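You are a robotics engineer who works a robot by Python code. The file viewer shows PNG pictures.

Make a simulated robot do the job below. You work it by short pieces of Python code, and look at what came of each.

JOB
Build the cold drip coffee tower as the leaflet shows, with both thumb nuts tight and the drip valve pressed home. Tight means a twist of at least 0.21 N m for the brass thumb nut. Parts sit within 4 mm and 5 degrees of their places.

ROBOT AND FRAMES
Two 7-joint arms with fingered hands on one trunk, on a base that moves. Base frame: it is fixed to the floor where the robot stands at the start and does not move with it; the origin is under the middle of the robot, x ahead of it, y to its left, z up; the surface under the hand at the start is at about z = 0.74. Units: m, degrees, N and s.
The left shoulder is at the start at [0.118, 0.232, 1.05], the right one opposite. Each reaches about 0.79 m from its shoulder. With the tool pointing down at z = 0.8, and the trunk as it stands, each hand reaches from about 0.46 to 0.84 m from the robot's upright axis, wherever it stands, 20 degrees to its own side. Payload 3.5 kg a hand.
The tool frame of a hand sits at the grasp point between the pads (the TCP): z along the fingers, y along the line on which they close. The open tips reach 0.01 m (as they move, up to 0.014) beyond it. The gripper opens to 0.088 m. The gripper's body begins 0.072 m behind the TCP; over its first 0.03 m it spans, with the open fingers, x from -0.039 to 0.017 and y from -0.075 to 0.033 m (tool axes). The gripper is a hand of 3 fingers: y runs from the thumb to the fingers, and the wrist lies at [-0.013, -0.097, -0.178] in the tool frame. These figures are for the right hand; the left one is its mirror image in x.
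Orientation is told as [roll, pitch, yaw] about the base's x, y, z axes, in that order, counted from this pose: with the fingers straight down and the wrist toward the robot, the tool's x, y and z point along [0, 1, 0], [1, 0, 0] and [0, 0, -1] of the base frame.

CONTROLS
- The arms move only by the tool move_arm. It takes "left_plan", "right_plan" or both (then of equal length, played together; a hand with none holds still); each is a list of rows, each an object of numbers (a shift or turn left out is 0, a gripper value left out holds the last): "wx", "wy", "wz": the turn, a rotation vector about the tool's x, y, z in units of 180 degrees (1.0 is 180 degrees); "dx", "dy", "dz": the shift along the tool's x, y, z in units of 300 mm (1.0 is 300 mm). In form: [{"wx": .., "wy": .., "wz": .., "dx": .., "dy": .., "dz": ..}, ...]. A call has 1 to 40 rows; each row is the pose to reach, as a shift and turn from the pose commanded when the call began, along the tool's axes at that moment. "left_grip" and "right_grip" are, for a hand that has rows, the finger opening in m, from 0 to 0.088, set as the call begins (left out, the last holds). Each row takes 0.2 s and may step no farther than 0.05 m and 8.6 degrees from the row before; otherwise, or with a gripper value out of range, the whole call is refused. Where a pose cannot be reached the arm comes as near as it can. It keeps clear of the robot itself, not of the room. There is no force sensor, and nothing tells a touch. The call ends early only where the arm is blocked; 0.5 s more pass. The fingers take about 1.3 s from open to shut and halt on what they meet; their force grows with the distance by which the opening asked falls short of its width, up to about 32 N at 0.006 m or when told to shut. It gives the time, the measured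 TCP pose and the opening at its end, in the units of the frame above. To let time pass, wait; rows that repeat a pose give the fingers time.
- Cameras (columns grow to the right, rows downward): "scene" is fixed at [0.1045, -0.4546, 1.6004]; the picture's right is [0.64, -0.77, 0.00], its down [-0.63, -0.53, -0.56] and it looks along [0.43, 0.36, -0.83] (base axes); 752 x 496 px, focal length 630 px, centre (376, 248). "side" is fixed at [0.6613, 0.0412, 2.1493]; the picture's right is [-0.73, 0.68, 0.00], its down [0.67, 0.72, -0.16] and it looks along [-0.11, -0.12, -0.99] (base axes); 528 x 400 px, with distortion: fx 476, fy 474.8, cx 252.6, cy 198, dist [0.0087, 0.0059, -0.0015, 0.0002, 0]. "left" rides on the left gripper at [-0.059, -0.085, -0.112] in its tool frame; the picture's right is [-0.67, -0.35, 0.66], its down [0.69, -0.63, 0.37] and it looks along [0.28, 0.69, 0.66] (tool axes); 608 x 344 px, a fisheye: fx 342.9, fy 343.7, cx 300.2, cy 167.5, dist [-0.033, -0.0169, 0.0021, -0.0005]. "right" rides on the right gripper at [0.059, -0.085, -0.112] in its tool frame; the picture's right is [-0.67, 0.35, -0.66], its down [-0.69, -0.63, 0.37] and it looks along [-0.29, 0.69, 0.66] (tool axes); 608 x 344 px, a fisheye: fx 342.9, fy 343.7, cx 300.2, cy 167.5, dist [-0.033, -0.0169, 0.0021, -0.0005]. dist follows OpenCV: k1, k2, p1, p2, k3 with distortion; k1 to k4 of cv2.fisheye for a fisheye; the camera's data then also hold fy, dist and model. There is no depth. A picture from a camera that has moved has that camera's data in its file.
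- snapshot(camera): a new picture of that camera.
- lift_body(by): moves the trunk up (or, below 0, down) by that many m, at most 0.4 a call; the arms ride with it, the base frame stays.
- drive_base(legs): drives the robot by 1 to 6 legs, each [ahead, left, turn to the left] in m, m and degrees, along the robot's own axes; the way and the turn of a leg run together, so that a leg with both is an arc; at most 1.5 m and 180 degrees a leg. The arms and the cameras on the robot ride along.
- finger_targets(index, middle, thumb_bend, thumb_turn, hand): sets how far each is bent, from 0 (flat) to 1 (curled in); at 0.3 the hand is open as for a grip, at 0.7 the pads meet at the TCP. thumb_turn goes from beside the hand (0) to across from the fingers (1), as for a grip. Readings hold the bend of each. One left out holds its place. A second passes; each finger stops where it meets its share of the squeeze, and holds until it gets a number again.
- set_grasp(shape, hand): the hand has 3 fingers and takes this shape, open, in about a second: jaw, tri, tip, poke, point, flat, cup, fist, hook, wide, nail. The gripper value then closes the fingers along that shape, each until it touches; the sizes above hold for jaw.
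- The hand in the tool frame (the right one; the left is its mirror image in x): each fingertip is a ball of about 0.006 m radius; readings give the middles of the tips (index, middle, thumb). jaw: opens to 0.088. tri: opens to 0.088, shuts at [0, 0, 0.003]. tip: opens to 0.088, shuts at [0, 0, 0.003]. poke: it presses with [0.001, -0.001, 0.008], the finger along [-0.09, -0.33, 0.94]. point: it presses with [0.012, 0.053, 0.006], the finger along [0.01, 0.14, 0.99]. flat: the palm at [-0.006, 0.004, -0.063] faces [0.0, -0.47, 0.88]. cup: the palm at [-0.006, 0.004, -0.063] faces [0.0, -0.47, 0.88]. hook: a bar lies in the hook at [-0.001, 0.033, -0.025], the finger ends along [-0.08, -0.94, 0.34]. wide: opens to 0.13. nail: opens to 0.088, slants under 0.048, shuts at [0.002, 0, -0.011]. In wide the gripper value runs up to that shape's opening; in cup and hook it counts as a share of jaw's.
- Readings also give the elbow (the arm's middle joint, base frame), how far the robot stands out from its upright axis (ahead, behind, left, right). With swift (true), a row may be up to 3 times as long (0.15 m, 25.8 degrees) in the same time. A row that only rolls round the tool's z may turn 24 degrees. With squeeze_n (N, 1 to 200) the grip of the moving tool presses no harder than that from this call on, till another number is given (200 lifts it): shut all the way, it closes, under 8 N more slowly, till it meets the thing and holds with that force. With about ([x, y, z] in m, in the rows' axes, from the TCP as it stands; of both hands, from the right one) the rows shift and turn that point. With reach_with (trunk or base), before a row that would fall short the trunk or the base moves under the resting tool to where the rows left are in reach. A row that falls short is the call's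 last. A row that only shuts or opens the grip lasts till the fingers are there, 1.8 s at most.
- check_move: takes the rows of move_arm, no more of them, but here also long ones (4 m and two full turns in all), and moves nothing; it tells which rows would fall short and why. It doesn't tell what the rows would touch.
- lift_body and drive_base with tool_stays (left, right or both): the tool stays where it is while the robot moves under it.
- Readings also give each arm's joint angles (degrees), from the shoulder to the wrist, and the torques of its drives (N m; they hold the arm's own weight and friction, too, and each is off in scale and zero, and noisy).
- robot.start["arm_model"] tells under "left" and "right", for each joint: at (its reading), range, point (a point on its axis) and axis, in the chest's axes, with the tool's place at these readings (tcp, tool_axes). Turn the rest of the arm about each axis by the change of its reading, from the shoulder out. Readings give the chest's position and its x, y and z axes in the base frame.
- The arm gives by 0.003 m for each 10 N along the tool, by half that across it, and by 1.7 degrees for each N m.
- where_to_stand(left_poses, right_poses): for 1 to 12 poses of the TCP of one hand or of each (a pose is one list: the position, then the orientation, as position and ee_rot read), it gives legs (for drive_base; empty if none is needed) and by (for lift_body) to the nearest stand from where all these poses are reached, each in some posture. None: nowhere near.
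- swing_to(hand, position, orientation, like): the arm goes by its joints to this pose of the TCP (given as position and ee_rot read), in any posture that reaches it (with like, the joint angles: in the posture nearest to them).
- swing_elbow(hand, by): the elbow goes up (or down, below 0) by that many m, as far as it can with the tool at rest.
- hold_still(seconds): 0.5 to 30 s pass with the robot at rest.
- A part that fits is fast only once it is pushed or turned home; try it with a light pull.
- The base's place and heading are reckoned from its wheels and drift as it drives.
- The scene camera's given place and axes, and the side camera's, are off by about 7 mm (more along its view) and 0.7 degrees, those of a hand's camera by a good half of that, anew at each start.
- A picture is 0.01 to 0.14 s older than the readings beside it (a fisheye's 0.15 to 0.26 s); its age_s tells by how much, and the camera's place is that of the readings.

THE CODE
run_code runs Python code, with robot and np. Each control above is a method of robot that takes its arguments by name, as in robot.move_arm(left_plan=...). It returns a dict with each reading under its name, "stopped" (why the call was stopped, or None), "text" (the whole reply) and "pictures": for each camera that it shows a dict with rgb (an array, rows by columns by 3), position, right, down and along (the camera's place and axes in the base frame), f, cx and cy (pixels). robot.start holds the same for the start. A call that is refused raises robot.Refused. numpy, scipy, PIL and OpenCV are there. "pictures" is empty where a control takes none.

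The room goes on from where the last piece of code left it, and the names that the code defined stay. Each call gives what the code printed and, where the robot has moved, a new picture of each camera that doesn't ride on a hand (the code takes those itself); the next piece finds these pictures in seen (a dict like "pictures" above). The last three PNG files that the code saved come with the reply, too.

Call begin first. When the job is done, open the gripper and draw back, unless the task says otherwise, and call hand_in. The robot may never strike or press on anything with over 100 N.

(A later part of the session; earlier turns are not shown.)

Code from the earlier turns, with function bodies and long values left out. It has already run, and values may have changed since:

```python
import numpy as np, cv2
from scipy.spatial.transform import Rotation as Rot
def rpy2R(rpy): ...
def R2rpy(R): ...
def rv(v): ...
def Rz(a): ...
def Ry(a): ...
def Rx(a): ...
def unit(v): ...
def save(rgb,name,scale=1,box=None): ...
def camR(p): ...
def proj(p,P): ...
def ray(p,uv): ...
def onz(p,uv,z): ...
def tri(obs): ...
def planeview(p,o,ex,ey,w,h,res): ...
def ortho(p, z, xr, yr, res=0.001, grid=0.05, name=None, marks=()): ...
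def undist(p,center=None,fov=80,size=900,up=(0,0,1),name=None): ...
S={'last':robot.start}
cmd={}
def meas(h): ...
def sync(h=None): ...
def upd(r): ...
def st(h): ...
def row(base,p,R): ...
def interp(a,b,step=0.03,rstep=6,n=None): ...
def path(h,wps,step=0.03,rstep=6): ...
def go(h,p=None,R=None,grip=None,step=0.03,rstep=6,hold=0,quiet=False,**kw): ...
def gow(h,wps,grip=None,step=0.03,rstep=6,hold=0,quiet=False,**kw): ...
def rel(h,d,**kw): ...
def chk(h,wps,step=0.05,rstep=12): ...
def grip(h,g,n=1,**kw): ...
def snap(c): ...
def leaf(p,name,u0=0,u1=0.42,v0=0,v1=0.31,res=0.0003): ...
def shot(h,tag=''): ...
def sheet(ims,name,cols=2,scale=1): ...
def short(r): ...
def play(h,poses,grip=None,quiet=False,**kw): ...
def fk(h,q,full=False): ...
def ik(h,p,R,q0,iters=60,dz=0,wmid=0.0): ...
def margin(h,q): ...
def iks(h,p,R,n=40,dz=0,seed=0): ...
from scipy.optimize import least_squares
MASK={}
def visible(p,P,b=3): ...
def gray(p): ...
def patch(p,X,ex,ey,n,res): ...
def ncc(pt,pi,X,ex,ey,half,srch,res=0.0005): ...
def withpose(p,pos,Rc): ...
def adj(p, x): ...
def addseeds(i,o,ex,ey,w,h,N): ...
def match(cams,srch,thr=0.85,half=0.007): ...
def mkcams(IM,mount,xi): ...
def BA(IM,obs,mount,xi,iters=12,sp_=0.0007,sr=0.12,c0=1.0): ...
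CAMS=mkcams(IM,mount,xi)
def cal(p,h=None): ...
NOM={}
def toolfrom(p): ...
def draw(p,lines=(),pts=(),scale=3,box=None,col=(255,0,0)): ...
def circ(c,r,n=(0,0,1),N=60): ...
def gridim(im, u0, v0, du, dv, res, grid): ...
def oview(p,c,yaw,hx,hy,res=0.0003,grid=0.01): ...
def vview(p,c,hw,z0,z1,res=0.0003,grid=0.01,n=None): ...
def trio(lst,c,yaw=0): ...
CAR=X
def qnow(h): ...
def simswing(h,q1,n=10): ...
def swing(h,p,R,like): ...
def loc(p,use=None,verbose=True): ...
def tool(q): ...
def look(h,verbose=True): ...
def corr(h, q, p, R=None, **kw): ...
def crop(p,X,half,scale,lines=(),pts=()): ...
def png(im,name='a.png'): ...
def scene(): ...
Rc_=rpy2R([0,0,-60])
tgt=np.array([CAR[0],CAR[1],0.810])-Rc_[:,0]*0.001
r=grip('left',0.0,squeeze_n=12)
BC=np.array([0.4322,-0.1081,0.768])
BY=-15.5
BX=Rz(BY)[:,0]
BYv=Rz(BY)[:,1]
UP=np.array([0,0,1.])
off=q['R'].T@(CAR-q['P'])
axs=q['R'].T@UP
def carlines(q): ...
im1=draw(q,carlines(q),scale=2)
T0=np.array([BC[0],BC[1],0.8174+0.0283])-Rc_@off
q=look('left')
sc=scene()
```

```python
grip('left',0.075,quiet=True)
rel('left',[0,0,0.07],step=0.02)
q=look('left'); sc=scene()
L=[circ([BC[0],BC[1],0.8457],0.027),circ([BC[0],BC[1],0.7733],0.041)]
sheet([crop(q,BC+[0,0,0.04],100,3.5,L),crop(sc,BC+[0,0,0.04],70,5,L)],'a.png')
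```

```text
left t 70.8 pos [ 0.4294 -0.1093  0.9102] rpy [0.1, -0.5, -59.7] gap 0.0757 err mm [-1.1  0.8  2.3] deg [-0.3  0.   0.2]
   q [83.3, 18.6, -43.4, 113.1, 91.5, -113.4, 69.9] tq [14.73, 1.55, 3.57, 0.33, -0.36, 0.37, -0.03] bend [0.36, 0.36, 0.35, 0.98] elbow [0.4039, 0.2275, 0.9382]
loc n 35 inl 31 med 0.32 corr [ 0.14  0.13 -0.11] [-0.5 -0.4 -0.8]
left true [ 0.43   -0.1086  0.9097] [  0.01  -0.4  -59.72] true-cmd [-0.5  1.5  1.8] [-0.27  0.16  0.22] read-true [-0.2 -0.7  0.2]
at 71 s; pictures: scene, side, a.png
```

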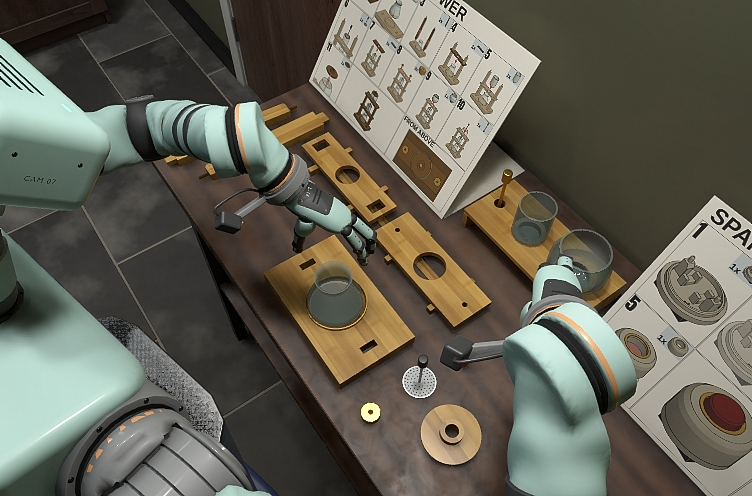

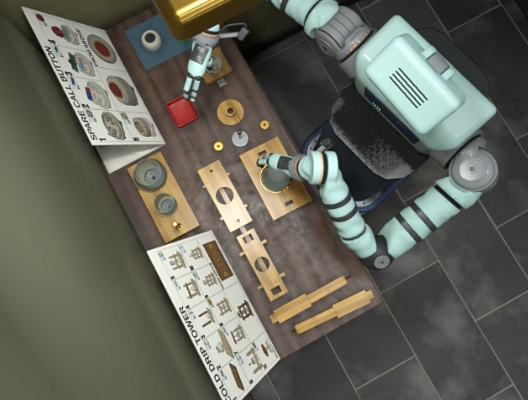

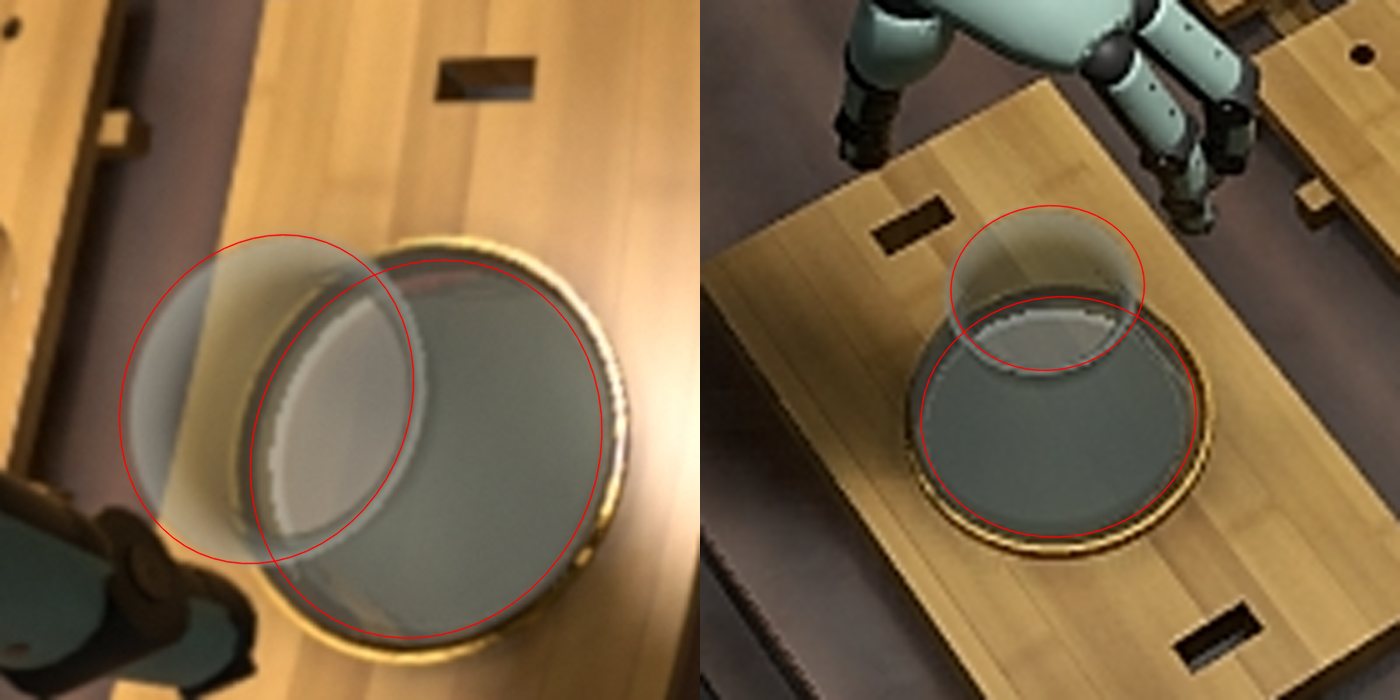

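```python
ML=BC+0.085*BYv; MR=BC-0.085*BYv
def frame(o,z,x):
    z=unit(z); x=unit(np.array(x)-z*(z@np.array(x))); return np.array(o,float),np.array([x,np.cross(z,x),z]).T
def postframe(a,b):
    z=unit(np.r_[np.array(b)-np.array(a),0]); return frame([a[0],a[1],0.7487],z,np.cross(UP,z))
PB=postframe((0.7084,0.1890),(0.4868,0.2470)); PA=postframe((0.4742,0.3244),(0.6907,0.2540))
def toolR(z,y):
    z=unit(z); y=unit(np.array(y)-z*(z@np.array(y))); return np.array([np.cross(y,z),y,z]).T
def show(h,p,R,lab,n=3,dz=0):
    s=iks(h,p,R,24,dz); print(lab,h,np.round(p,3),R2rpy(R).round(0),'none' if not s else '')
    for m,q,e in s[:n]: print('     ',round(m),np.round(q),e.round(2))
for nm,P in (('A',PA),('B',PB)):
    for sg in (1,-1):
        R=toolR(-UP,sg*P[1][:,0]); p=P[0]+P[1][:,2]*0.12
        for h in ('left','right'): show(h,p,R,'pick %s xstud %+.0f'%(nm,R[:,0]@P[1][:,2]),2)
for nm,M in (('ML',ML),('MR',MR)):
    for sz in (1,-1):
        for sy in (1,-1):
            R=toolR(sz*BYv,sy*BX)
            for h in ('left','right'): show(h,M+UP*0.13,R,'%s z%+d y%+d xstud %+.0f'%(nm,sz,sy,R[2,0]),2)
```

```text
pick A xstud -1 left [0.588 0.287 0.749] [ 0.  0. 72.] 
      23 [  51.    4.    8.   91.   17. -141.  115.] [0.29 0.22 0.79]
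      23 [  51.   -0.   13.   91.    8. -136.  107.] [0.29 0.2  0.79]
pick A xstud -1 right [0.588 0.287 0.749] [ 0.  0. 72.] none
pick A xstud +1 left [0.588 0.287 0.749] [   0.    0. -108.] 
      54 [ 76.  57. -59.  56. -94. 104.  49.] [0.35 0.41 0.97]
      53 [  73.   55.  -53.   55. -100.  107.   49.] [0.35 0.41 0.96]
pick A xstud +1 right [0.588 0.287 0.749] [   0.    0. -108.] none
pick B xstud -1 left [0.592 0.219 0.749] [   0.    0. -105.] 
      60 [ 74.  52. -53.  62. -99.  98.  64.] [0.36 0.4  0.96]
      60 [  72.   50.  -49.   62. -103.  100.   64.] [0.36 0.39 0.95]
pick B xstud -1 right [0.592 0.219 0.749] [   0.    0. -105.] none
pick B xstud +1 left [0.592 0.219 0.749] [ 0.  0. 75.] 
      16 [  55.   -3.    5.   85.   17. -148.  128.] [0.3  0.18 0.8 ]
      12 [  98.   47.  -95.   87. -152.  116.  -79.] [0.4  0.34 1.04]
pick B xstud +1 right [0.592 0.219 0.749] [ 0.  0. 75.] none
ML z+1 y+1 xstud +1 left [ 0.455 -0.026  0.898] [ 90.   0. -16.] 
      5 [ 150.  -18. -127.   85. -136.  130. -164.] [ 0.27 -0.01  1.15]
      0 [ 144.  -14. -123.   85. -150.  141. -172.] [0.3  0.   1.14]
ML z+1 y+1 xstud +1 right [ 0.455 -0.026  0.898] [ 90.   0. -16.] 
      7 [ 19.  27. -27. 137.  16. -40. 120.] [ 0.14 -0.36  0.75]
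      7 [ 20.  30. -28. 137.  12. -40. 126.] [ 0.15 -0.37  0.76]
ML z+1 y-1 xstud -1 left [ 0.455 -0.026  0.898] [-90.   0. 164.] none
ML z+1 y-1 xstud -1 right [ 0.455 -0.026  0.898] [-90.   0. 164.] 
      41 [ 44.  35. -19. 103. -78.  89.  -2.] [ 0.27 -0.37  0.82]
      41 [ 45.  38. -22. 103. -74.  86.  -3.] [ 0.28 -0.39  0.83]
ML z-1 y+1 xstud -1 left [ 0.455 -0.026  0.898] [-90.   0. -16.] 
      25 [ 27.   8. -10. 119.  88. -65.  64.] [0.18 0.26 0.74]
      25 [ 28.  12. -13. 119.  88. -60.  64.] [0.19 0.28 0.74]
ML z-1 y+1 xstud -1 right [ 0.455 -0.026  0.898] [-90.   0. -16.] 
      0 [ 137.  -14. -133.   68. -150.  164.  165.] [ 0.32 -0.02  1.11]
ML z-1 y-1 xstud +1 left [ 0.455 -0.026  0.898] [ 90.   0. 164.] 
      52 [ 85.  38. -72.  71. -48. 112. -47.] [0.4  0.32 0.97]
      49 [ 79.  36. -61.  71. -58. 115. -41.] [0.39 0.32 0.94]
ML z-1 y-1 xstud +1 right [ 0.455 -0.026  0.898] [ 90.   0. 164.] none
MR z+1 y+1 xstud +1 left [ 0.409 -0.19   0.898] [ 90.   0. -16.] none
MR z+1 y+1 xstud +1 right [ 0.409 -0.19   0.898] [ 90.   0. -16.] 
      6 [-54. 133.  17. 138. -51. -83. -93.] [ 0.24 -0.47  1.14]
      3 [ -10.   52.    3.  141. -118.   11. -109.] [ 0.02 -0.48  0.86]
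MR z+1 y-1 xstud -1 left [ 0.409 -0.19   0.898] [-90.   0. 164.] none
MR z+1 y-1 xstud -1 right [ 0.409 -0.19   0.898] [-90.   0. 164.] 
      39 [ 26.  45.   4. 105. -80. 116. -17.] [ 0.19 -0.44  0.82]
      39 [ 26.  57.  -6. 105. -65. 106. -22.] [ 0.19 -0.48  0.87]
MR z-1 y+1 xstud -1 left [ 0.409 -0.19   0.898] [-90.   0. -16.] 
      31 [ 50.  17. -52. 113.  23. -29. 120.] [0.29 0.27 0.79]
      31 [ 114.   25. -116.  113.  118.   67.   34.] [0.42 0.21 1.08]
MR z-1 y+1 xstud -1 right [ 0.409 -0.19   0.898] [-90.   0. -16.] 
      5 [ 28. -18. -28. 111.  29. 121. 100.] [ 0.16 -0.12  0.75]
      0 [  25.  -23.  -26.  111.  -77. -112.    0.] [ 0.14 -0.1   0.76]
MR z-1 y-1 xstud +1 left [ 0.409 -0.19   0.898] [ 90.   0. 164.] 
      39 [ 90.  16. -73.  62. -41.  93. -36.] [0.4  0.2  0.96]
      37 [ 86.  14. -66.  62. -50.  95. -32.] [0.4  0.2  0.94]
MR z-1 y-1 xstud +1 right [ 0.409 -0.19   0.898] [ 90.   0. 164.] none
at 71 s; pictures: none, as the robot has not moved
```

```python
lib6=r'''
class Obj:
    def __init__(s,pos,neg=(),ncyl=(),pcyl=(),step=2.5,skip=None):
        s.pos=[np.array(b,float).reshape(3,2)/1000 for b in pos]; s.neg=[np.array(b,float).reshape(3,2)/1000 for b in neg]
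        s.ncyl=[np.array(c,float)/1000 for c in ncyl]; s.pcyl=[np.array(c,float)/1000 for c in pcyl]
        P=[];T=[];A=[];B=[]; I=np.eye(3)
        for b in s.pos+s.neg:
            for a in range(3):
                o=[k for k in range(3) if k!=a]; L=b[a,1]-b[a,0]; n=max(2,int(L*1000/step))
                for i in (0,1):
                    for j in (0,1):
                        for t in (np.arange(n)+.5)/n:
                            p=np.zeros(3); p[a]=b[a,0]+0.001+t*(L-0.002); p[o[0]]=b[o[0],i]; p[o[1]]=b[o[1],j]; P.append(p);T.append(I[a]);A.append(I[o[0]]);B.append(I[o[1]])
        for c in s.ncyl+s.pcyl:
            n=max(12,int(2*np.pi*c[2]*1000/step))
            for z in c[3:5]:
                for t in np.arange(n)*2*np.pi/n:
                    u=np.array([np.cos(t),np.sin(t),0]); P.append(np.array([c[0],c[1],z])+c[2]*u); T.append(np.cross(I[2],u)); A.append(u); B.append(I[2])
        P,T,A,B=map(np.array,(P,T,A,B)); e=1e-4
        c=sum(s.inside(P+e*(i*A+j*B)).astype(int) for i in(1,-1) for j in (1,-1)); k=(c==1)|(c==3)
        if skip is not None: k&=~skip(P*1000)
        s.P,s.T=P[k],T[k]
    def inside(s,P,m=0):
        r=np.zeros(P.shape[:-1],bool)
        for b in s.pos: r|=((P>b[:,0]+m)&(P<b[:,1]-m)).all(-1)
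        for c in s.pcyl: r|=(np.hypot(P[...,0]-c[0],P[...,1]-c[1])<c[2]-m)&(P[...,2]>c[3]+m)&(P[...,2]<c[4]-m)
        for b in s.neg: r&=~((P>b[:,0]-m-1e-9)&(P<b[:,1]+m+1e-9)).all(-1)
        for c in s.ncyl: r&=~((np.hypot(P[...,0]-c[0],P[...,1]-c[1])<c[2]+m)&(P[...,2]>c[3]-m-1e-9)&(P[...,2]<c[4]+m+1e-9))
        return r
TS=np.r_[np.arange(0.0003,0.006,0.0006),np.arange(0.006,0.25,0.003)]
def vis(p,obj,pose,occ=(),usemask=False):
    W=pose[0]+obj.P@pose[1].T; d=p['position']-W; d/=np.linalg.norm(d,axis=1)[:,None]
    pts=W[:,None]+d[:,None]*TS[None,:,None]
    k=~obj.inside((pts-pose[0])@pose[1],2e-5).any(1)
    for o,ps in occ: k&=~o.inside((pts-ps[0])@ps[1],2e-5).any(1)
    uv=proj(p,W); H,Wd=p['rgb'].shape[:2]; k&=(uv[:,0]>4)&(uv[:,0]<Wd-5)&(uv[:,1]>4)&(uv[:,1]<H-5)
    if usemask: k&=visible(p,W)
    return k
def findedges(p,W,T,L):
    u=proj(p,W); t=proj(p,W+1e-4*T)-u; t/=np.linalg.norm(t,axis=1)[:,None]+1e-12; n=np.c_[-t[:,1],t[:,0]]
    ss=np.arange(-L-2,L+2.01,0.25); img=p['rgb'].astype(np.float32); prof=0
    for a in (-1.5,-0.5,0.5,1.5):
        m=(u[:,None]+n[:,None]*ss[None,:,None]+a*t[:,None]).astype(np.float32); prof=prof+cv2.remap(img,m[...,0],m[...,1],cv2.INTER_CUBIC)/4
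    g=np.linalg.norm(prof[:,4:]-prof[:,:-4],axis=2); s2=ss[2:-2]
    pk=np.zeros_like(g); pk[:,1:-1]=np.where((g[:,1:-1]>=g[:,2:])&(g[:,1:-1]>g[:,:-2]),g[:,1:-1],0)
    sc=np.sqrt(pk)*np.exp(-0.5*(s2/(L*0.7))**2)*(np.abs(s2)<=L); j=np.clip(sc.argmax(1),1,len(s2)-2); i=np.arange(len(u))
    den=g[i,j+1]+g[i,j-1]-2*g[i,j]; off=s2[j]-0.25*0.5*(g[i,j+1]-g[i,j-1])/np.where(np.abs(den)<1e-6,-1e-6,den)
    def wood(c): return (c[:,0]>1.12*c[:,1])&(c[:,1]>1.28*c[:,2])&(c[:,0]>45)
    a=prof[i,np.clip(j+2-8,0,len(ss)-1)]; b=prof[i,np.clip(j+2+8,0,len(ss)-1)]
    def green(c): return (c[:,1]>1.04*c[:,0])
    ok=(pk[i,j]>14)&(wood(a)|wood(b))&~green(a)&~green(b)
    return u+n*off[:,None],n,ok,np.minimum(pk[i,j]/40,1)
def dpose(pose,x,c=None):
    Rd=Rot.from_rotvec(x[:3]).as_matrix(); c=pose[0] if c is None else c
    return c+Rd@(pose[0]-c)+x[3:],Rd@pose[1]
def fit(cams,obj,pose,occ=(),Ls=(5,3,2,1.5),sr=2.0,st_=0.004,usemask=False,verbose=True,c=None):
    sig=np.r_[np.radians(sr)*np.ones(3),st_*np.ones(3)]; x=np.zeros(6)
    for L in Ls:
        ps=dpose(pose,x,c); M=[]
        for p in cams:
            k=vis(p,obj,ps,occ,usemask)
            if k.sum()<3: continue
            U,n,ok,w=findedges(p,ps[0]+obj.P[k]@ps[1].T,obj.T[k]@ps[1].T,L if p.get('hand') else max(1.5,L*0.6))
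            M.append((p,obj.P[k][ok],U[ok],n[ok],w[ok]))
        def res(x,wt=True):
            o,R=dpose(pose,x,c); return np.concatenate([((proj(p,o+P@R.T)-U)*n).sum(1)*(w if wt else 1) for p,P,U,n,w in M]+[np.zeros(0)])
        s=max(0.4,L*0.25)
        def f(x):
            r=res(x)/s; return np.r_[np.sign(r)*np.sqrt(np.log1p(r*r))*0.5,x/sig]
        o=least_squares(f,x,x_scale=sig); x=o.x
    e=res(x,False); ps=dpose(pose,x,c)
    if verbose:
        sd=np.sqrt(np.diag(np.linalg.inv(o.jac.T@o.jac)))
        print('fit n',[len(m[1]) for m in M],'med %.2f'%np.median(np.abs(e)),'d deg',np.degrees(x[:3]).round(2),'mm',(x[3:]*1000).round(2),'sd',np.degrees(sd[:3]).round(2),(sd[3:]*1000).round(2))
    return ps
def locE(p,objs,occ=(),Ls=(4,2.5,1.5),verbose=True,sr=0.12,st_=0.0007):
    sig=np.r_[[np.radians(sr)]*3,[st_]*3]; x=np.zeros(6)
    for L in Ls:
        q=adj(p,x); M=[]
        for obj,ps in objs:
            k=vis(q,obj,ps,[o for o in list(objs)+list(occ) if o[1] is not ps],bool(p.get('hand')))
            if k.sum()<3: continue
            W=ps[0]+obj.P[k]@ps[1].T; U,n,ok,w=findedges(q,W,obj.T[k]@ps[1].T,L); M.append((W[ok],U[ok],n[ok],w[ok]))
        if not M: print('locE: nothing'); return p
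        W,U,n,w=[np.concatenate(a) for a in zip(*M)]; s=max(0.4,L*0.25)
        res=lambda x:((proj(adj(p,x),W)-U)*n).sum(1)
        def f(x):
            r=res(x)*w/s; return np.r_[np.sign(r)*np.sqrt(np.log1p(r*r))*0.5,x/sig]
        x=least_squares(f,x,x_scale=sig).x
    if verbose: print('locE n',len(W),'med %.2f'%np.median(np.abs(res(x))),np.degrees(x[:3]).round(2),(x[3:]*1000).round(1))
    return adj(p,x)
def dots(p,objs,X=None,half=80,scale=4,lines=()):
    H,W=p['rgb'].shape[:2]
    if X is None: box=(0,0,W,H)
    else:
        u=proj(p,np.array(X)); x0=int(np.clip(u[0]-half,0,max(0,W-2*half))); y0=int(np.clip(u[1]-half,0,max(0,H-2*half))); box=(x0,y0,min(W,x0+2*half),min(H,y0+2*half))
    im=draw(p,lines,(),scale,box); cols=[(255,0,0),(0,255,0),(0,200,255),(255,0,255),(255,255,255)]
    for i,(obj,ps) in enumerate(objs):
        k=vis(p,obj,ps,[o for o in objs if o[1] is not ps])
        for u in (proj(p,ps[0]+obj.P[k]@ps[1].T)-box[:2]+0.5)*scale-0.5: cv2.circle(im,(int(u[0]*16),int(u[1]*16)),16,cols[i%5],-1,cv2.LINE_AA,4)
    return im
def pp(ps,l=''): print(l,ps[0].round(4),'euler',Rot.from_matrix(ps[1]).as_euler('xyz',degrees=True).round(2))
def mul(a,b): return a[0]+a[1]@b[0],a[1]@b[1]
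def inv(a): return -a[1].T@a[0],a[1].T
'''
open('lib6.py','w').write(lib6); exec(lib6)
BASE=Obj([[-65,65,-110,110,-20,0]],neg=[[-12.4,12.4,79.6,90.4,-18,0],[-12.4,12.4,-90.4,-79.6,-18,0]],skip=lambda P:P[:,2]<-0.5)
POST=Obj([[-20,20,-9,9,0,105],[-13,13,-9,9,105,229],[-12,12,-5,5,-17,0]],skip=lambda P:(P[:,2]>225)|(P[:,2]<-14))
MID=Obj([[-30,30,-105,105,-10,0]],neg=[[-13.75,13.75,75.25,94.75,-10,0],[-13.75,13.75,-94.75,-75.25,-10,0]],ncyl=[[0,0,21.75,-10,0]])
TOP=Obj([[-37.5,37.5,-105,105,-10,0]],ncyl=[[0,0,26,-10,0],[0,85,4,-10,0],[0,-85,4,-10,0]])
PBase=fit([CAMS[i] for i in (4,5,6,10,11,12,13,14,15)],BASE,(BC,Rz(BY)),usemask=True); pp(PBase,'base')
PB=fit([CAMS[i] for i in (0,1,2,3,15)],POST,PB,usemask=True); pp(PB,'B')
PA=fit([CAMS[i] for i in (1,2,3,15)],POST,PA,usemask=True); pp(PA,'A')
PM=fit([CAMS[i] for i in (0,1,3,6,11,13,14,15)],MID,(np.array([0.634,-0.003,0.7632])+Rz(-14)@[-0.012,0.0525,0],Rz(-14)),usemask=True); pp(PM,'mid')
PT=fit([CAMS[i] for i in (0,6,7,8,9,10,13,14,15)],TOP,(np.array([0.576,-0.173,0.7635])+Rz(-14)@[0.002,0.0018,0],Rz(-14.3)),usemask=True); pp(PT,'top')
png(dots(CAMS[1],[(POST,PA),(POST,PB),(MID,PM)],[0.58,0.24,0.75],165,4))
png(dots(CAMS[6],[(BASE,PBase),(TOP,PT),(MID,PM)],[0.48,-0.11,0.75],170,4),'b.png')
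```

```text
fit n [312, 329, 316, 199, 332, 251, 305, 274, 332] med 0.13 d deg [-0.07  0.02  0.06] mm [ 0.11 -0.07 -0.5 ] sd [0.05 0.1  0.02] [0.03 0.03 0.06]
base [ 0.4323 -0.1082  0.7675] euler [ -0.08   0.   -15.44]
fit n [153, 317, 255, 152, 276] med 0.16 d deg [ 0.84 -0.21 -0.08] mm [ 0.09  0.2  -0.2 ] sd [0.3  0.12 0.03] [0.15 0.08 0.21]
B [0.7085 0.1892 0.7485] euler [  89.99    0.87 -104.74]
fit n [264, 344, 241, 295] med 0.13 d deg [ 0.5  -0.05 -0.11] mm [ 0.43  0.29 -0.35] sd [0.24 0.13 0.03] [0.1  0.07 0.22]
A [0.4746 0.3247 0.7484] euler [90.11 -0.49 71.88]
fit n [392, 295, 304, 104, 395, 214, 250, 494] med 0.23 d deg [ 0.7   2.86 -0.36] mm [0.49 0.12 0.07] sd [0.09 0.14 0.05] [0.07 0.05 0.12]
mid [0.6356 0.051  0.7633] euler [ -0.02   2.95 -14.36]
fit n [306, 338, 394, 296, 186, 336, 270, 301, 468] med 0.19 d deg [0.44 1.01 0.08] mm [ 0.25 -0.13 -0.31] sd [0.09 0.1  0.05] [0.06 0.04 0.12]
top [ 0.5786 -0.1719  0.7632] euler [  0.18   1.09 -14.22]
at 71 s; pictures: a.png, b.png
```

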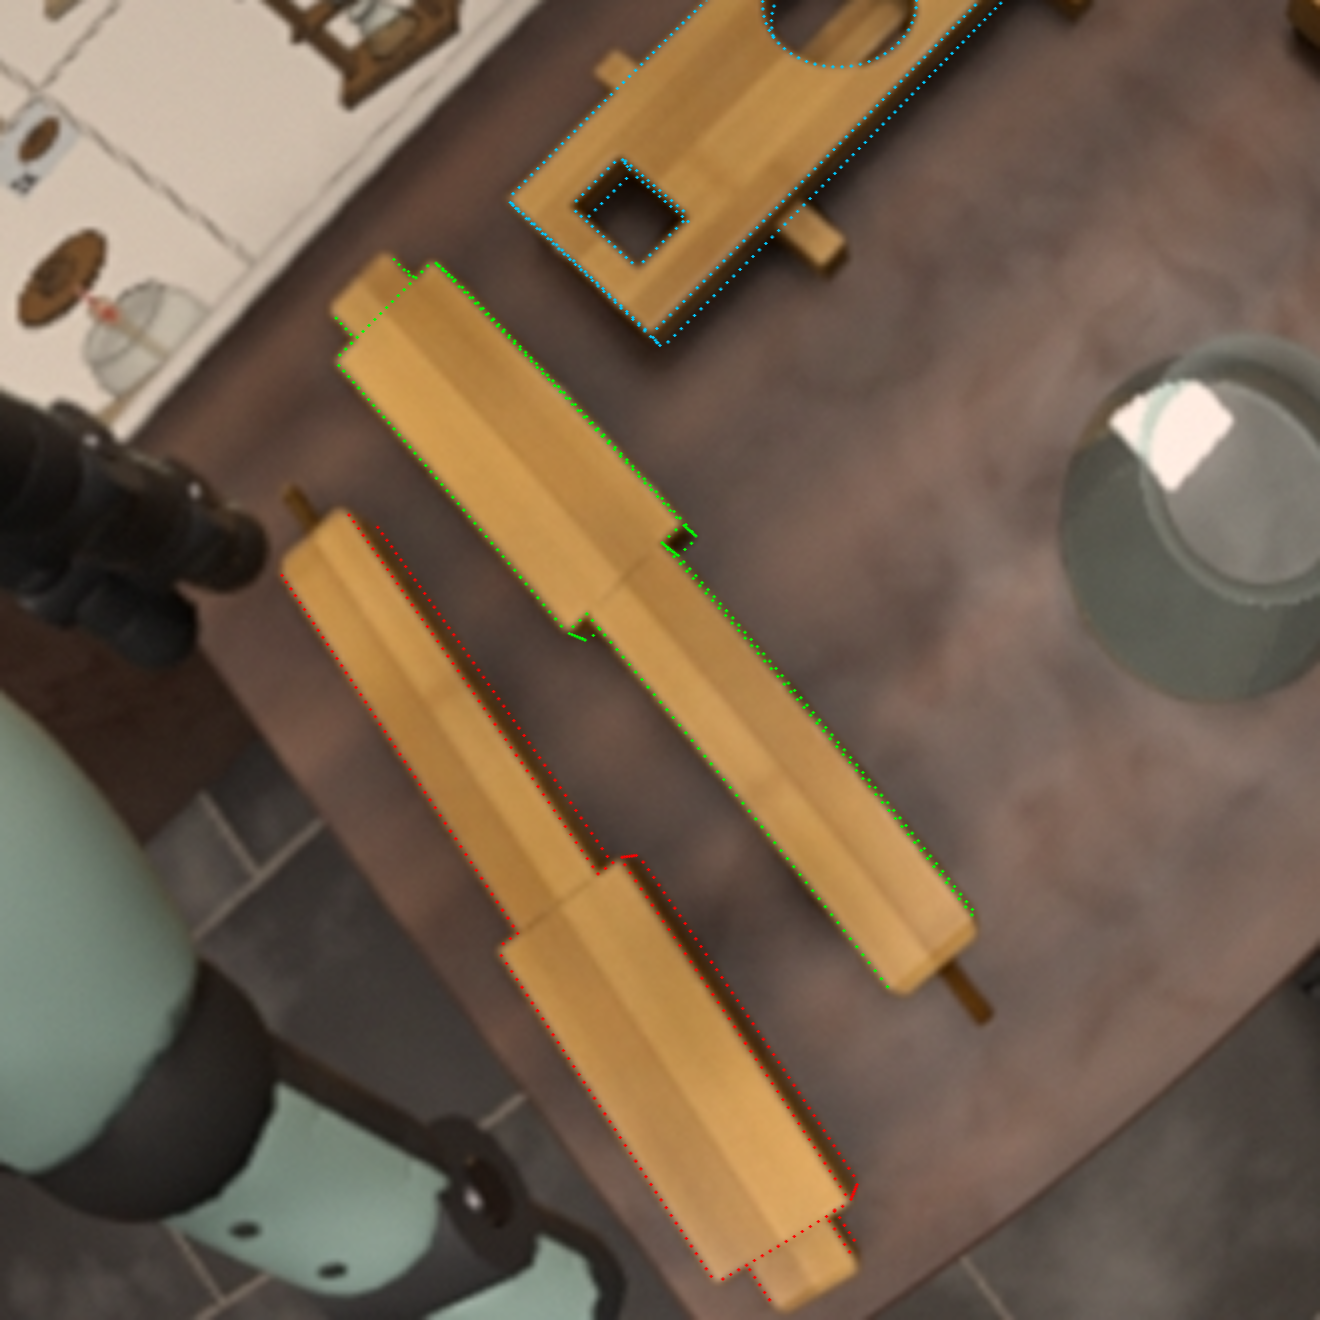

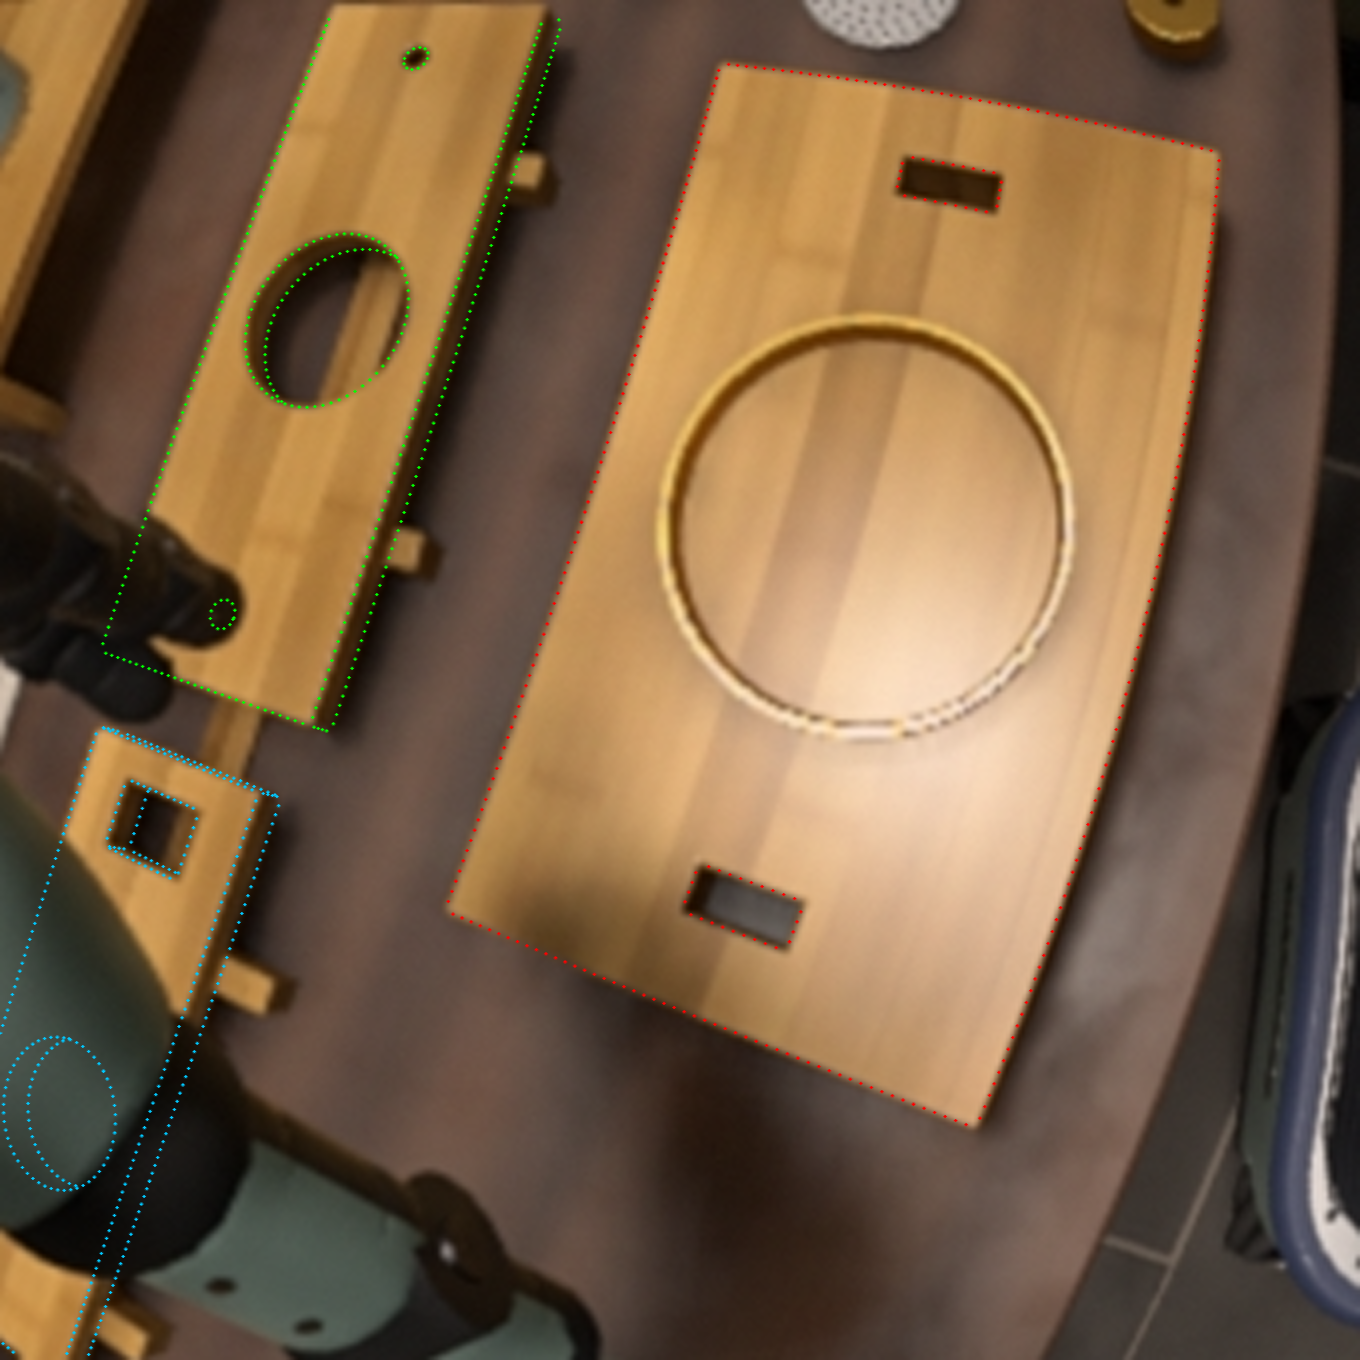

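```python
BC=PBase[0].copy(); BY=-15.44; PBase=(BC,Rz(BY)); BX=Rz(BY)[:,0]; BYv=Rz(BY)[:,1]; ML=BC+0.085*BYv; MR=BC-0.085*BYv
PB=postframe(PB[0][:2],(PB[0]+PB[1][:,2]*0.2)[:2]); PA=postframe(PA[0][:2],(PA[0]+PA[1][:,2]*0.2)[:2])
def pickR(P):
    y=P[1][:,0]*(-1 if P[1][:,0]@BYv>0 else 1); return toolR(-UP,y)
Rp=pickR(PB); gp=PB[0]+PB[1][:,2]*0.140; gp[2]=0.752; print(R2rpy(Rp),gp)
Rer=toolR(-BYv,BX)
gow('left',[([0.50,0.08,0.93],rpy2R([0,0,-75])),(gp+[0,0,0.07],Rp)],grip=0.05)
chk('left',[(gp,Rp),(gp+[0,0,0.15],Rp),([0.55,0.15,0.98],rpy2R([0,0,BY])),([0.5,0.05,1.03],Rer),(MR+UP*0.27,Rer),(MR+UP*0.14,Rer)],step=0.05,rstep=10)
q=look('left')
png(dots(q,[(POST,PA),(POST,PB)],scale=2))
```

```text
[   0.        0.     -104.7445] [0.5731 0.2248 0.752 ]
left t 74.6 pos [0.5749 0.2254 0.8197] rpy [0.0, -0.1, -104.7] gap 0.0506 err mm [ 1.8  0.6 -2.3] deg [-0.1  0.   0. ]
   q [63.2, 42.3, -13.7, 74.5, 137.6, -134.7, -22.6] tq [15.72, 5.07, 2.54, 1.53, 0.3, 0.65, -0.03] bend [0.47, 0.47, 0.46, 1.0] elbow [0.3492, 0.3857, 0.9044]
every row is in reach
left fingertips at the last pose, as now bent (base frame): [[0.439, -0.2, 0.914], [0.439, -0.2, 0.9], [0.379, -0.183, 0.909]]
loc n 9 inl 7 med 0.71 corr [-0.03  0.02 -0.  ] [-0.6 -1.3  0.2]
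left true [0.5748 0.2258 0.8195] [   0.01    0.02 -104.7 ] true-cmd [ 1.7  0.9 -2.5] [ 0.02 -0.01  0.04] read-true [ 0.1 -0.8  0.4]
at 75 s; pictures: scene, side, a.png
```

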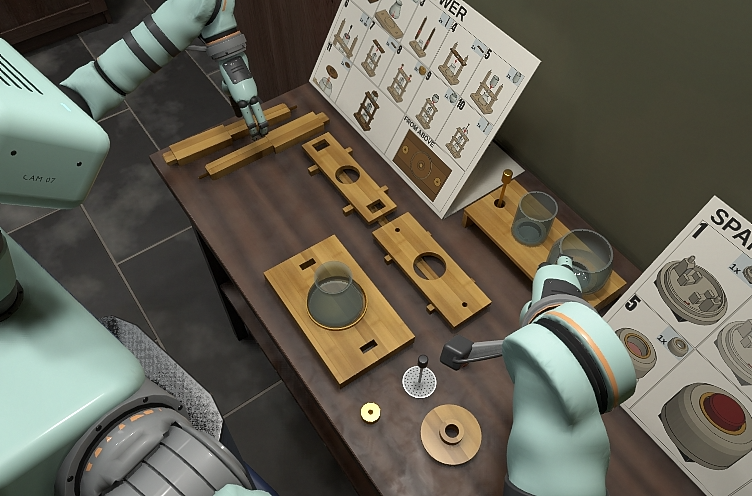

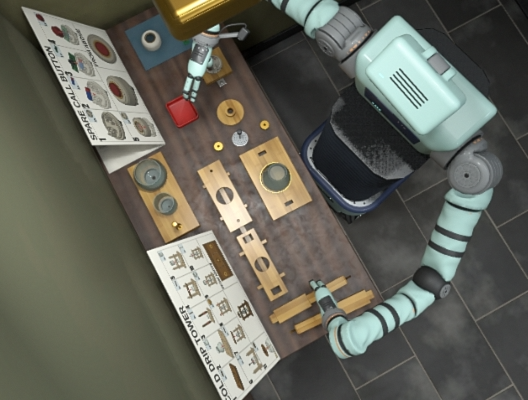

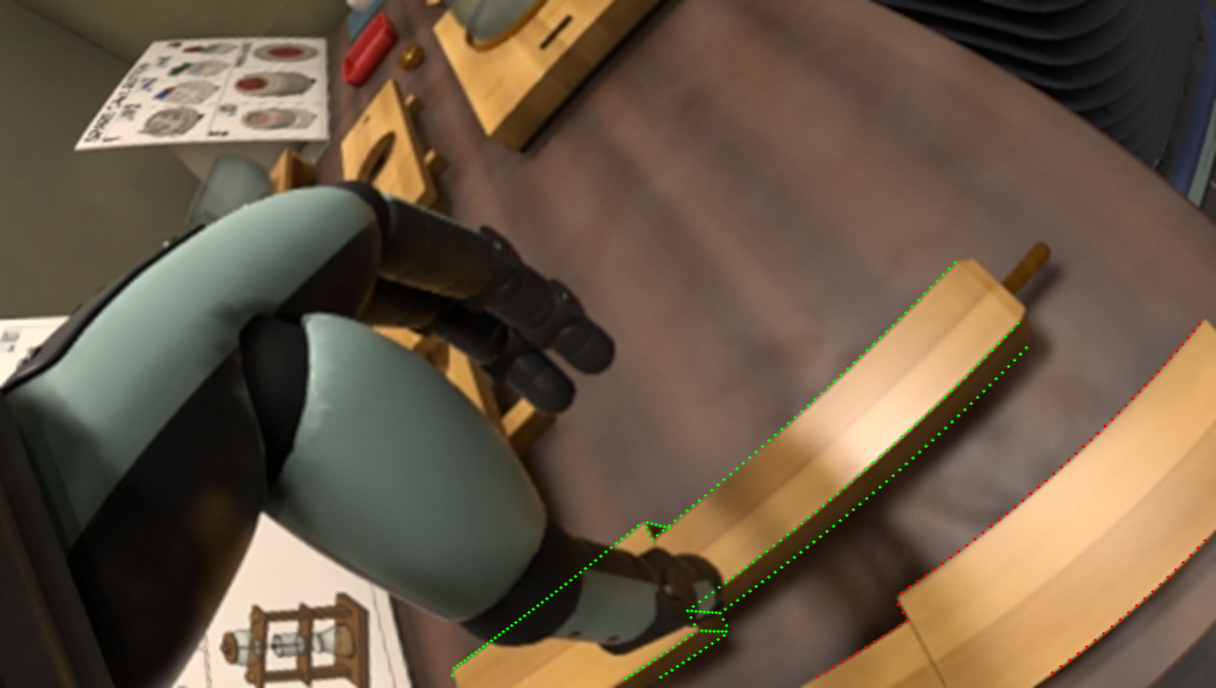

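```python
def look(h,objs=None,occ=(),verbose=False):
    d=shot(h); c=cal(d)
    # fuse the pose reading with the camera's own pose
    a,Ra=toolfrom(d); P=(a+d['tp'])/2; R=Rot.from_matrix([Ra,d['tR']]).mean().as_matrix()
    pm,Rm=NOM[h]; c=cal(withpose(d,P+R@pm,(R@Rm).T))
    if objs: c=locE(c,objs,occ,verbose=verbose,sr=0.1,st_=0.0005)
    c['P'],c['R']=tool(c); c['raw']=d; c['fz']=(P,R)
    return c
def err(q,p,R=None):
    print('  err mm',((q['P']-p)*1000).round(1),'' if R is None else np.degrees(Rot.from_matrix(q['R']@R.T).as_rotvec()).round(2),'true-cmd',((q['P']-cmd[q['hand']][0])*1000).round(1))
objs=[(POST,PA),(POST,PB)]
for dz in (0.02,0.004,0.0):
    corr('left',q,gp+[0,0,dz],Rp,step=0.012,quiet=True); q=look('left',objs); err(q,gp,Rp)
png(dots(q,objs,scale=2))
```

```text
err mm [-0.5  0.4 21.6] [ 0.01 -0.01  0.07] true-cmd [ 1.3  1.4 -0.9]
  err mm [ 0.1 -1.   4.3] [ 0.   -0.03  0.08] true-cmd [ 1.4  0.4 -0.6]
  err mm [-1.4  1.1  0.9] [ 0.05 -0.02  0.04] true-cmd [-0.   1.5  0.3]
at 79 s; pictures: scene, side, a.png
```

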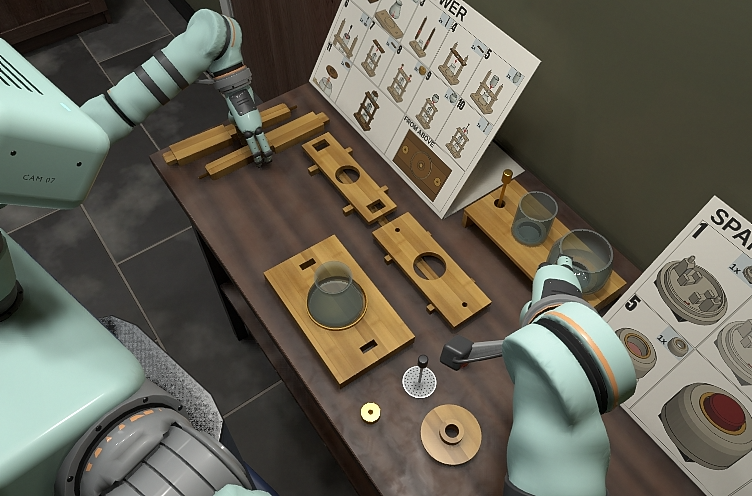

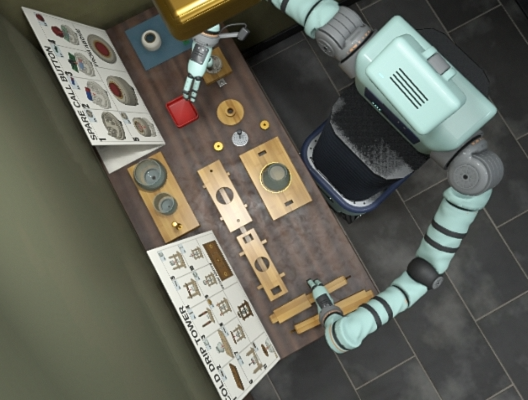

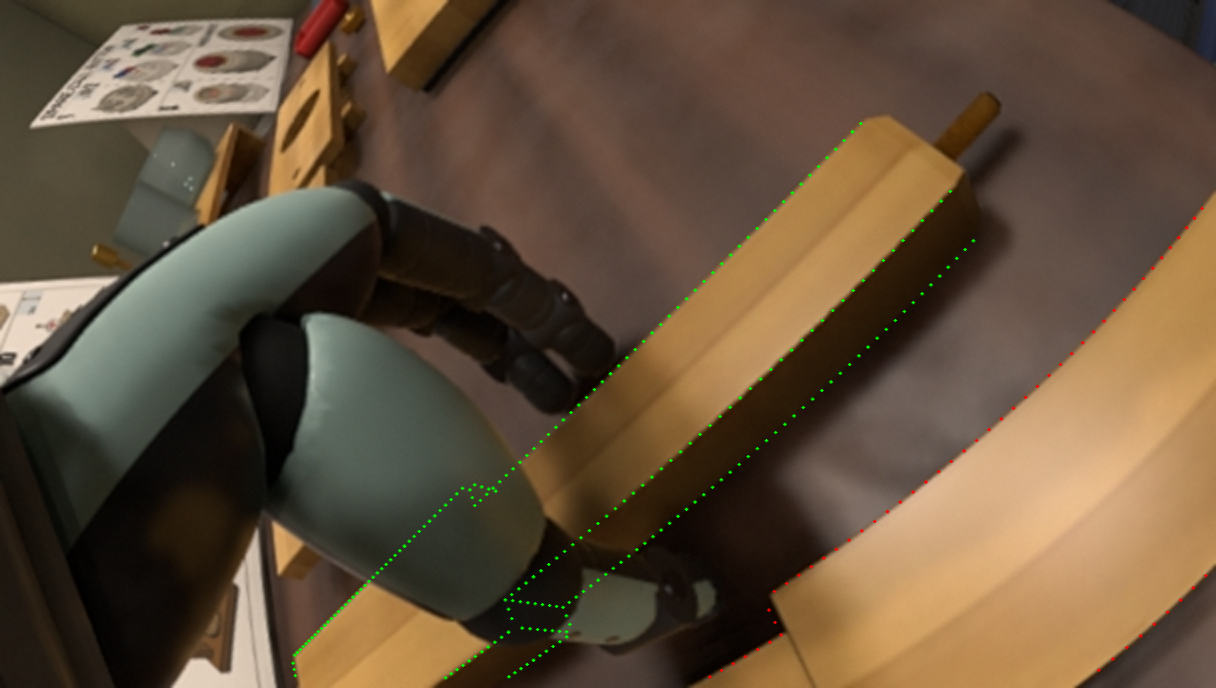

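```python
rel('left',[0.0005,-0.0005,-0.0006],quiet=True)
r=grip('left',0.0,squeeze_n=28); print(r['left_fingertips'])
q=look('left'); 
m=np.zeros((344,608),np.uint8); cv2.fillPoly(m,[np.array([(0,180),(70,115),(150,85),(200,88),(290,135),(325,175),(330,215),(285,235),(290,255),(360,265),(370,310),(300,335),(200,315),(130,265),(100,344),(0,344)])],1); MASKC={'left':m,'right':np.roll(m[:,::-1],(3,-4),(0,1)).copy()}; MASKO=dict(MASK); MASK.update(MASKC)
ps=fit([q],POST,PB,usemask=True); G=mul(inv((q['P'],q['R'])),ps); pp(G,'in hand')
im1=dots(q,[(POST,ps)],scale=2)
rel('left',[0,0,0.03],step=0.008)
q=look('left'); sc=scene()
ps=fit([q,sc],POST,mul((q['P'],q['R']),G),usemask=True); G=mul(inv((q['P'],q['R'])),ps); pp(G,'in hand'); print(S['last']['left_fingertips'])
sheet([im1,dots(q,[(POST,ps)],scale=2)],'a.png',1)
png(dots(sc,[(POST,ps),(POST,PA)],ps[0]+ps[1][:,2]*0.11,90,6),'b.png')
```

```text
left t 81.6 pos [0.5729 0.2242 0.7518] rpy [0.0, 0.1, -104.8] gap 0.0185 err mm [ 0.7  0.3 -0.2] deg [ 0.1 -0.1  0.1]
   q [57.3, 35.6, -9.3, 71.6, 126.0, -132.8, -31.1] tq [15.98, 5.46, 2.69, 2.02, 0.36, 0.59, 0.01] bend [0.62, 0.62, 0.6, 1.0] elbow [0.3318, 0.3639, 0.8645]
[[-0.0022, 0.0159, 0.003], [0.0084, 0.0149, 0.0034], [-0.001, -0.016, 0.0013]]
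fit n [70] med 0.11 d deg [-0.4   1.22  3.61] mm [ 1.41  6.77 -4.37] sd [1.62 0.61 0.69] [3.94 2.29 2.31]
in hand [ 0.1393 -0.0073  0.0079] euler [-91.11   0.73  86.36]
left t 83.3 pos [0.5729 0.2249 0.7826] rpy [0.0, 0.1, -104.8] gap 0.0179 err mm [0.7 1.  0.6] deg [ 0.1 -0.1  0.1]
   q [59.4, 37.8, -10.1, 73.6, 131.2, -135.3, -25.8] tq [16.39, 5.56, 2.6, 2.25, 0.4, 0.59, -0.02] bend [0.62, 0.61, 0.6, 1.0] elbow [0.3368, 0.3698, 0.8798]
fit n [116, 268] med 0.11 d deg [ 1.86  3.   -1.52] mm [ 0.67 -2.28 -6.43] sd [0.23 0.08 0.06] [0.32 0.16 0.17]
in hand [ 0.1406 -0.0053  0.0144] euler [-94.42  -0.48  87.88]
[[-0.0023, 0.0158, 0.0029], [0.0094, 0.0162, 0.0037], [-0.0004, -0.0165, 0.0021]]
at 84 s; pictures: scene, side, a.png, b.png
```

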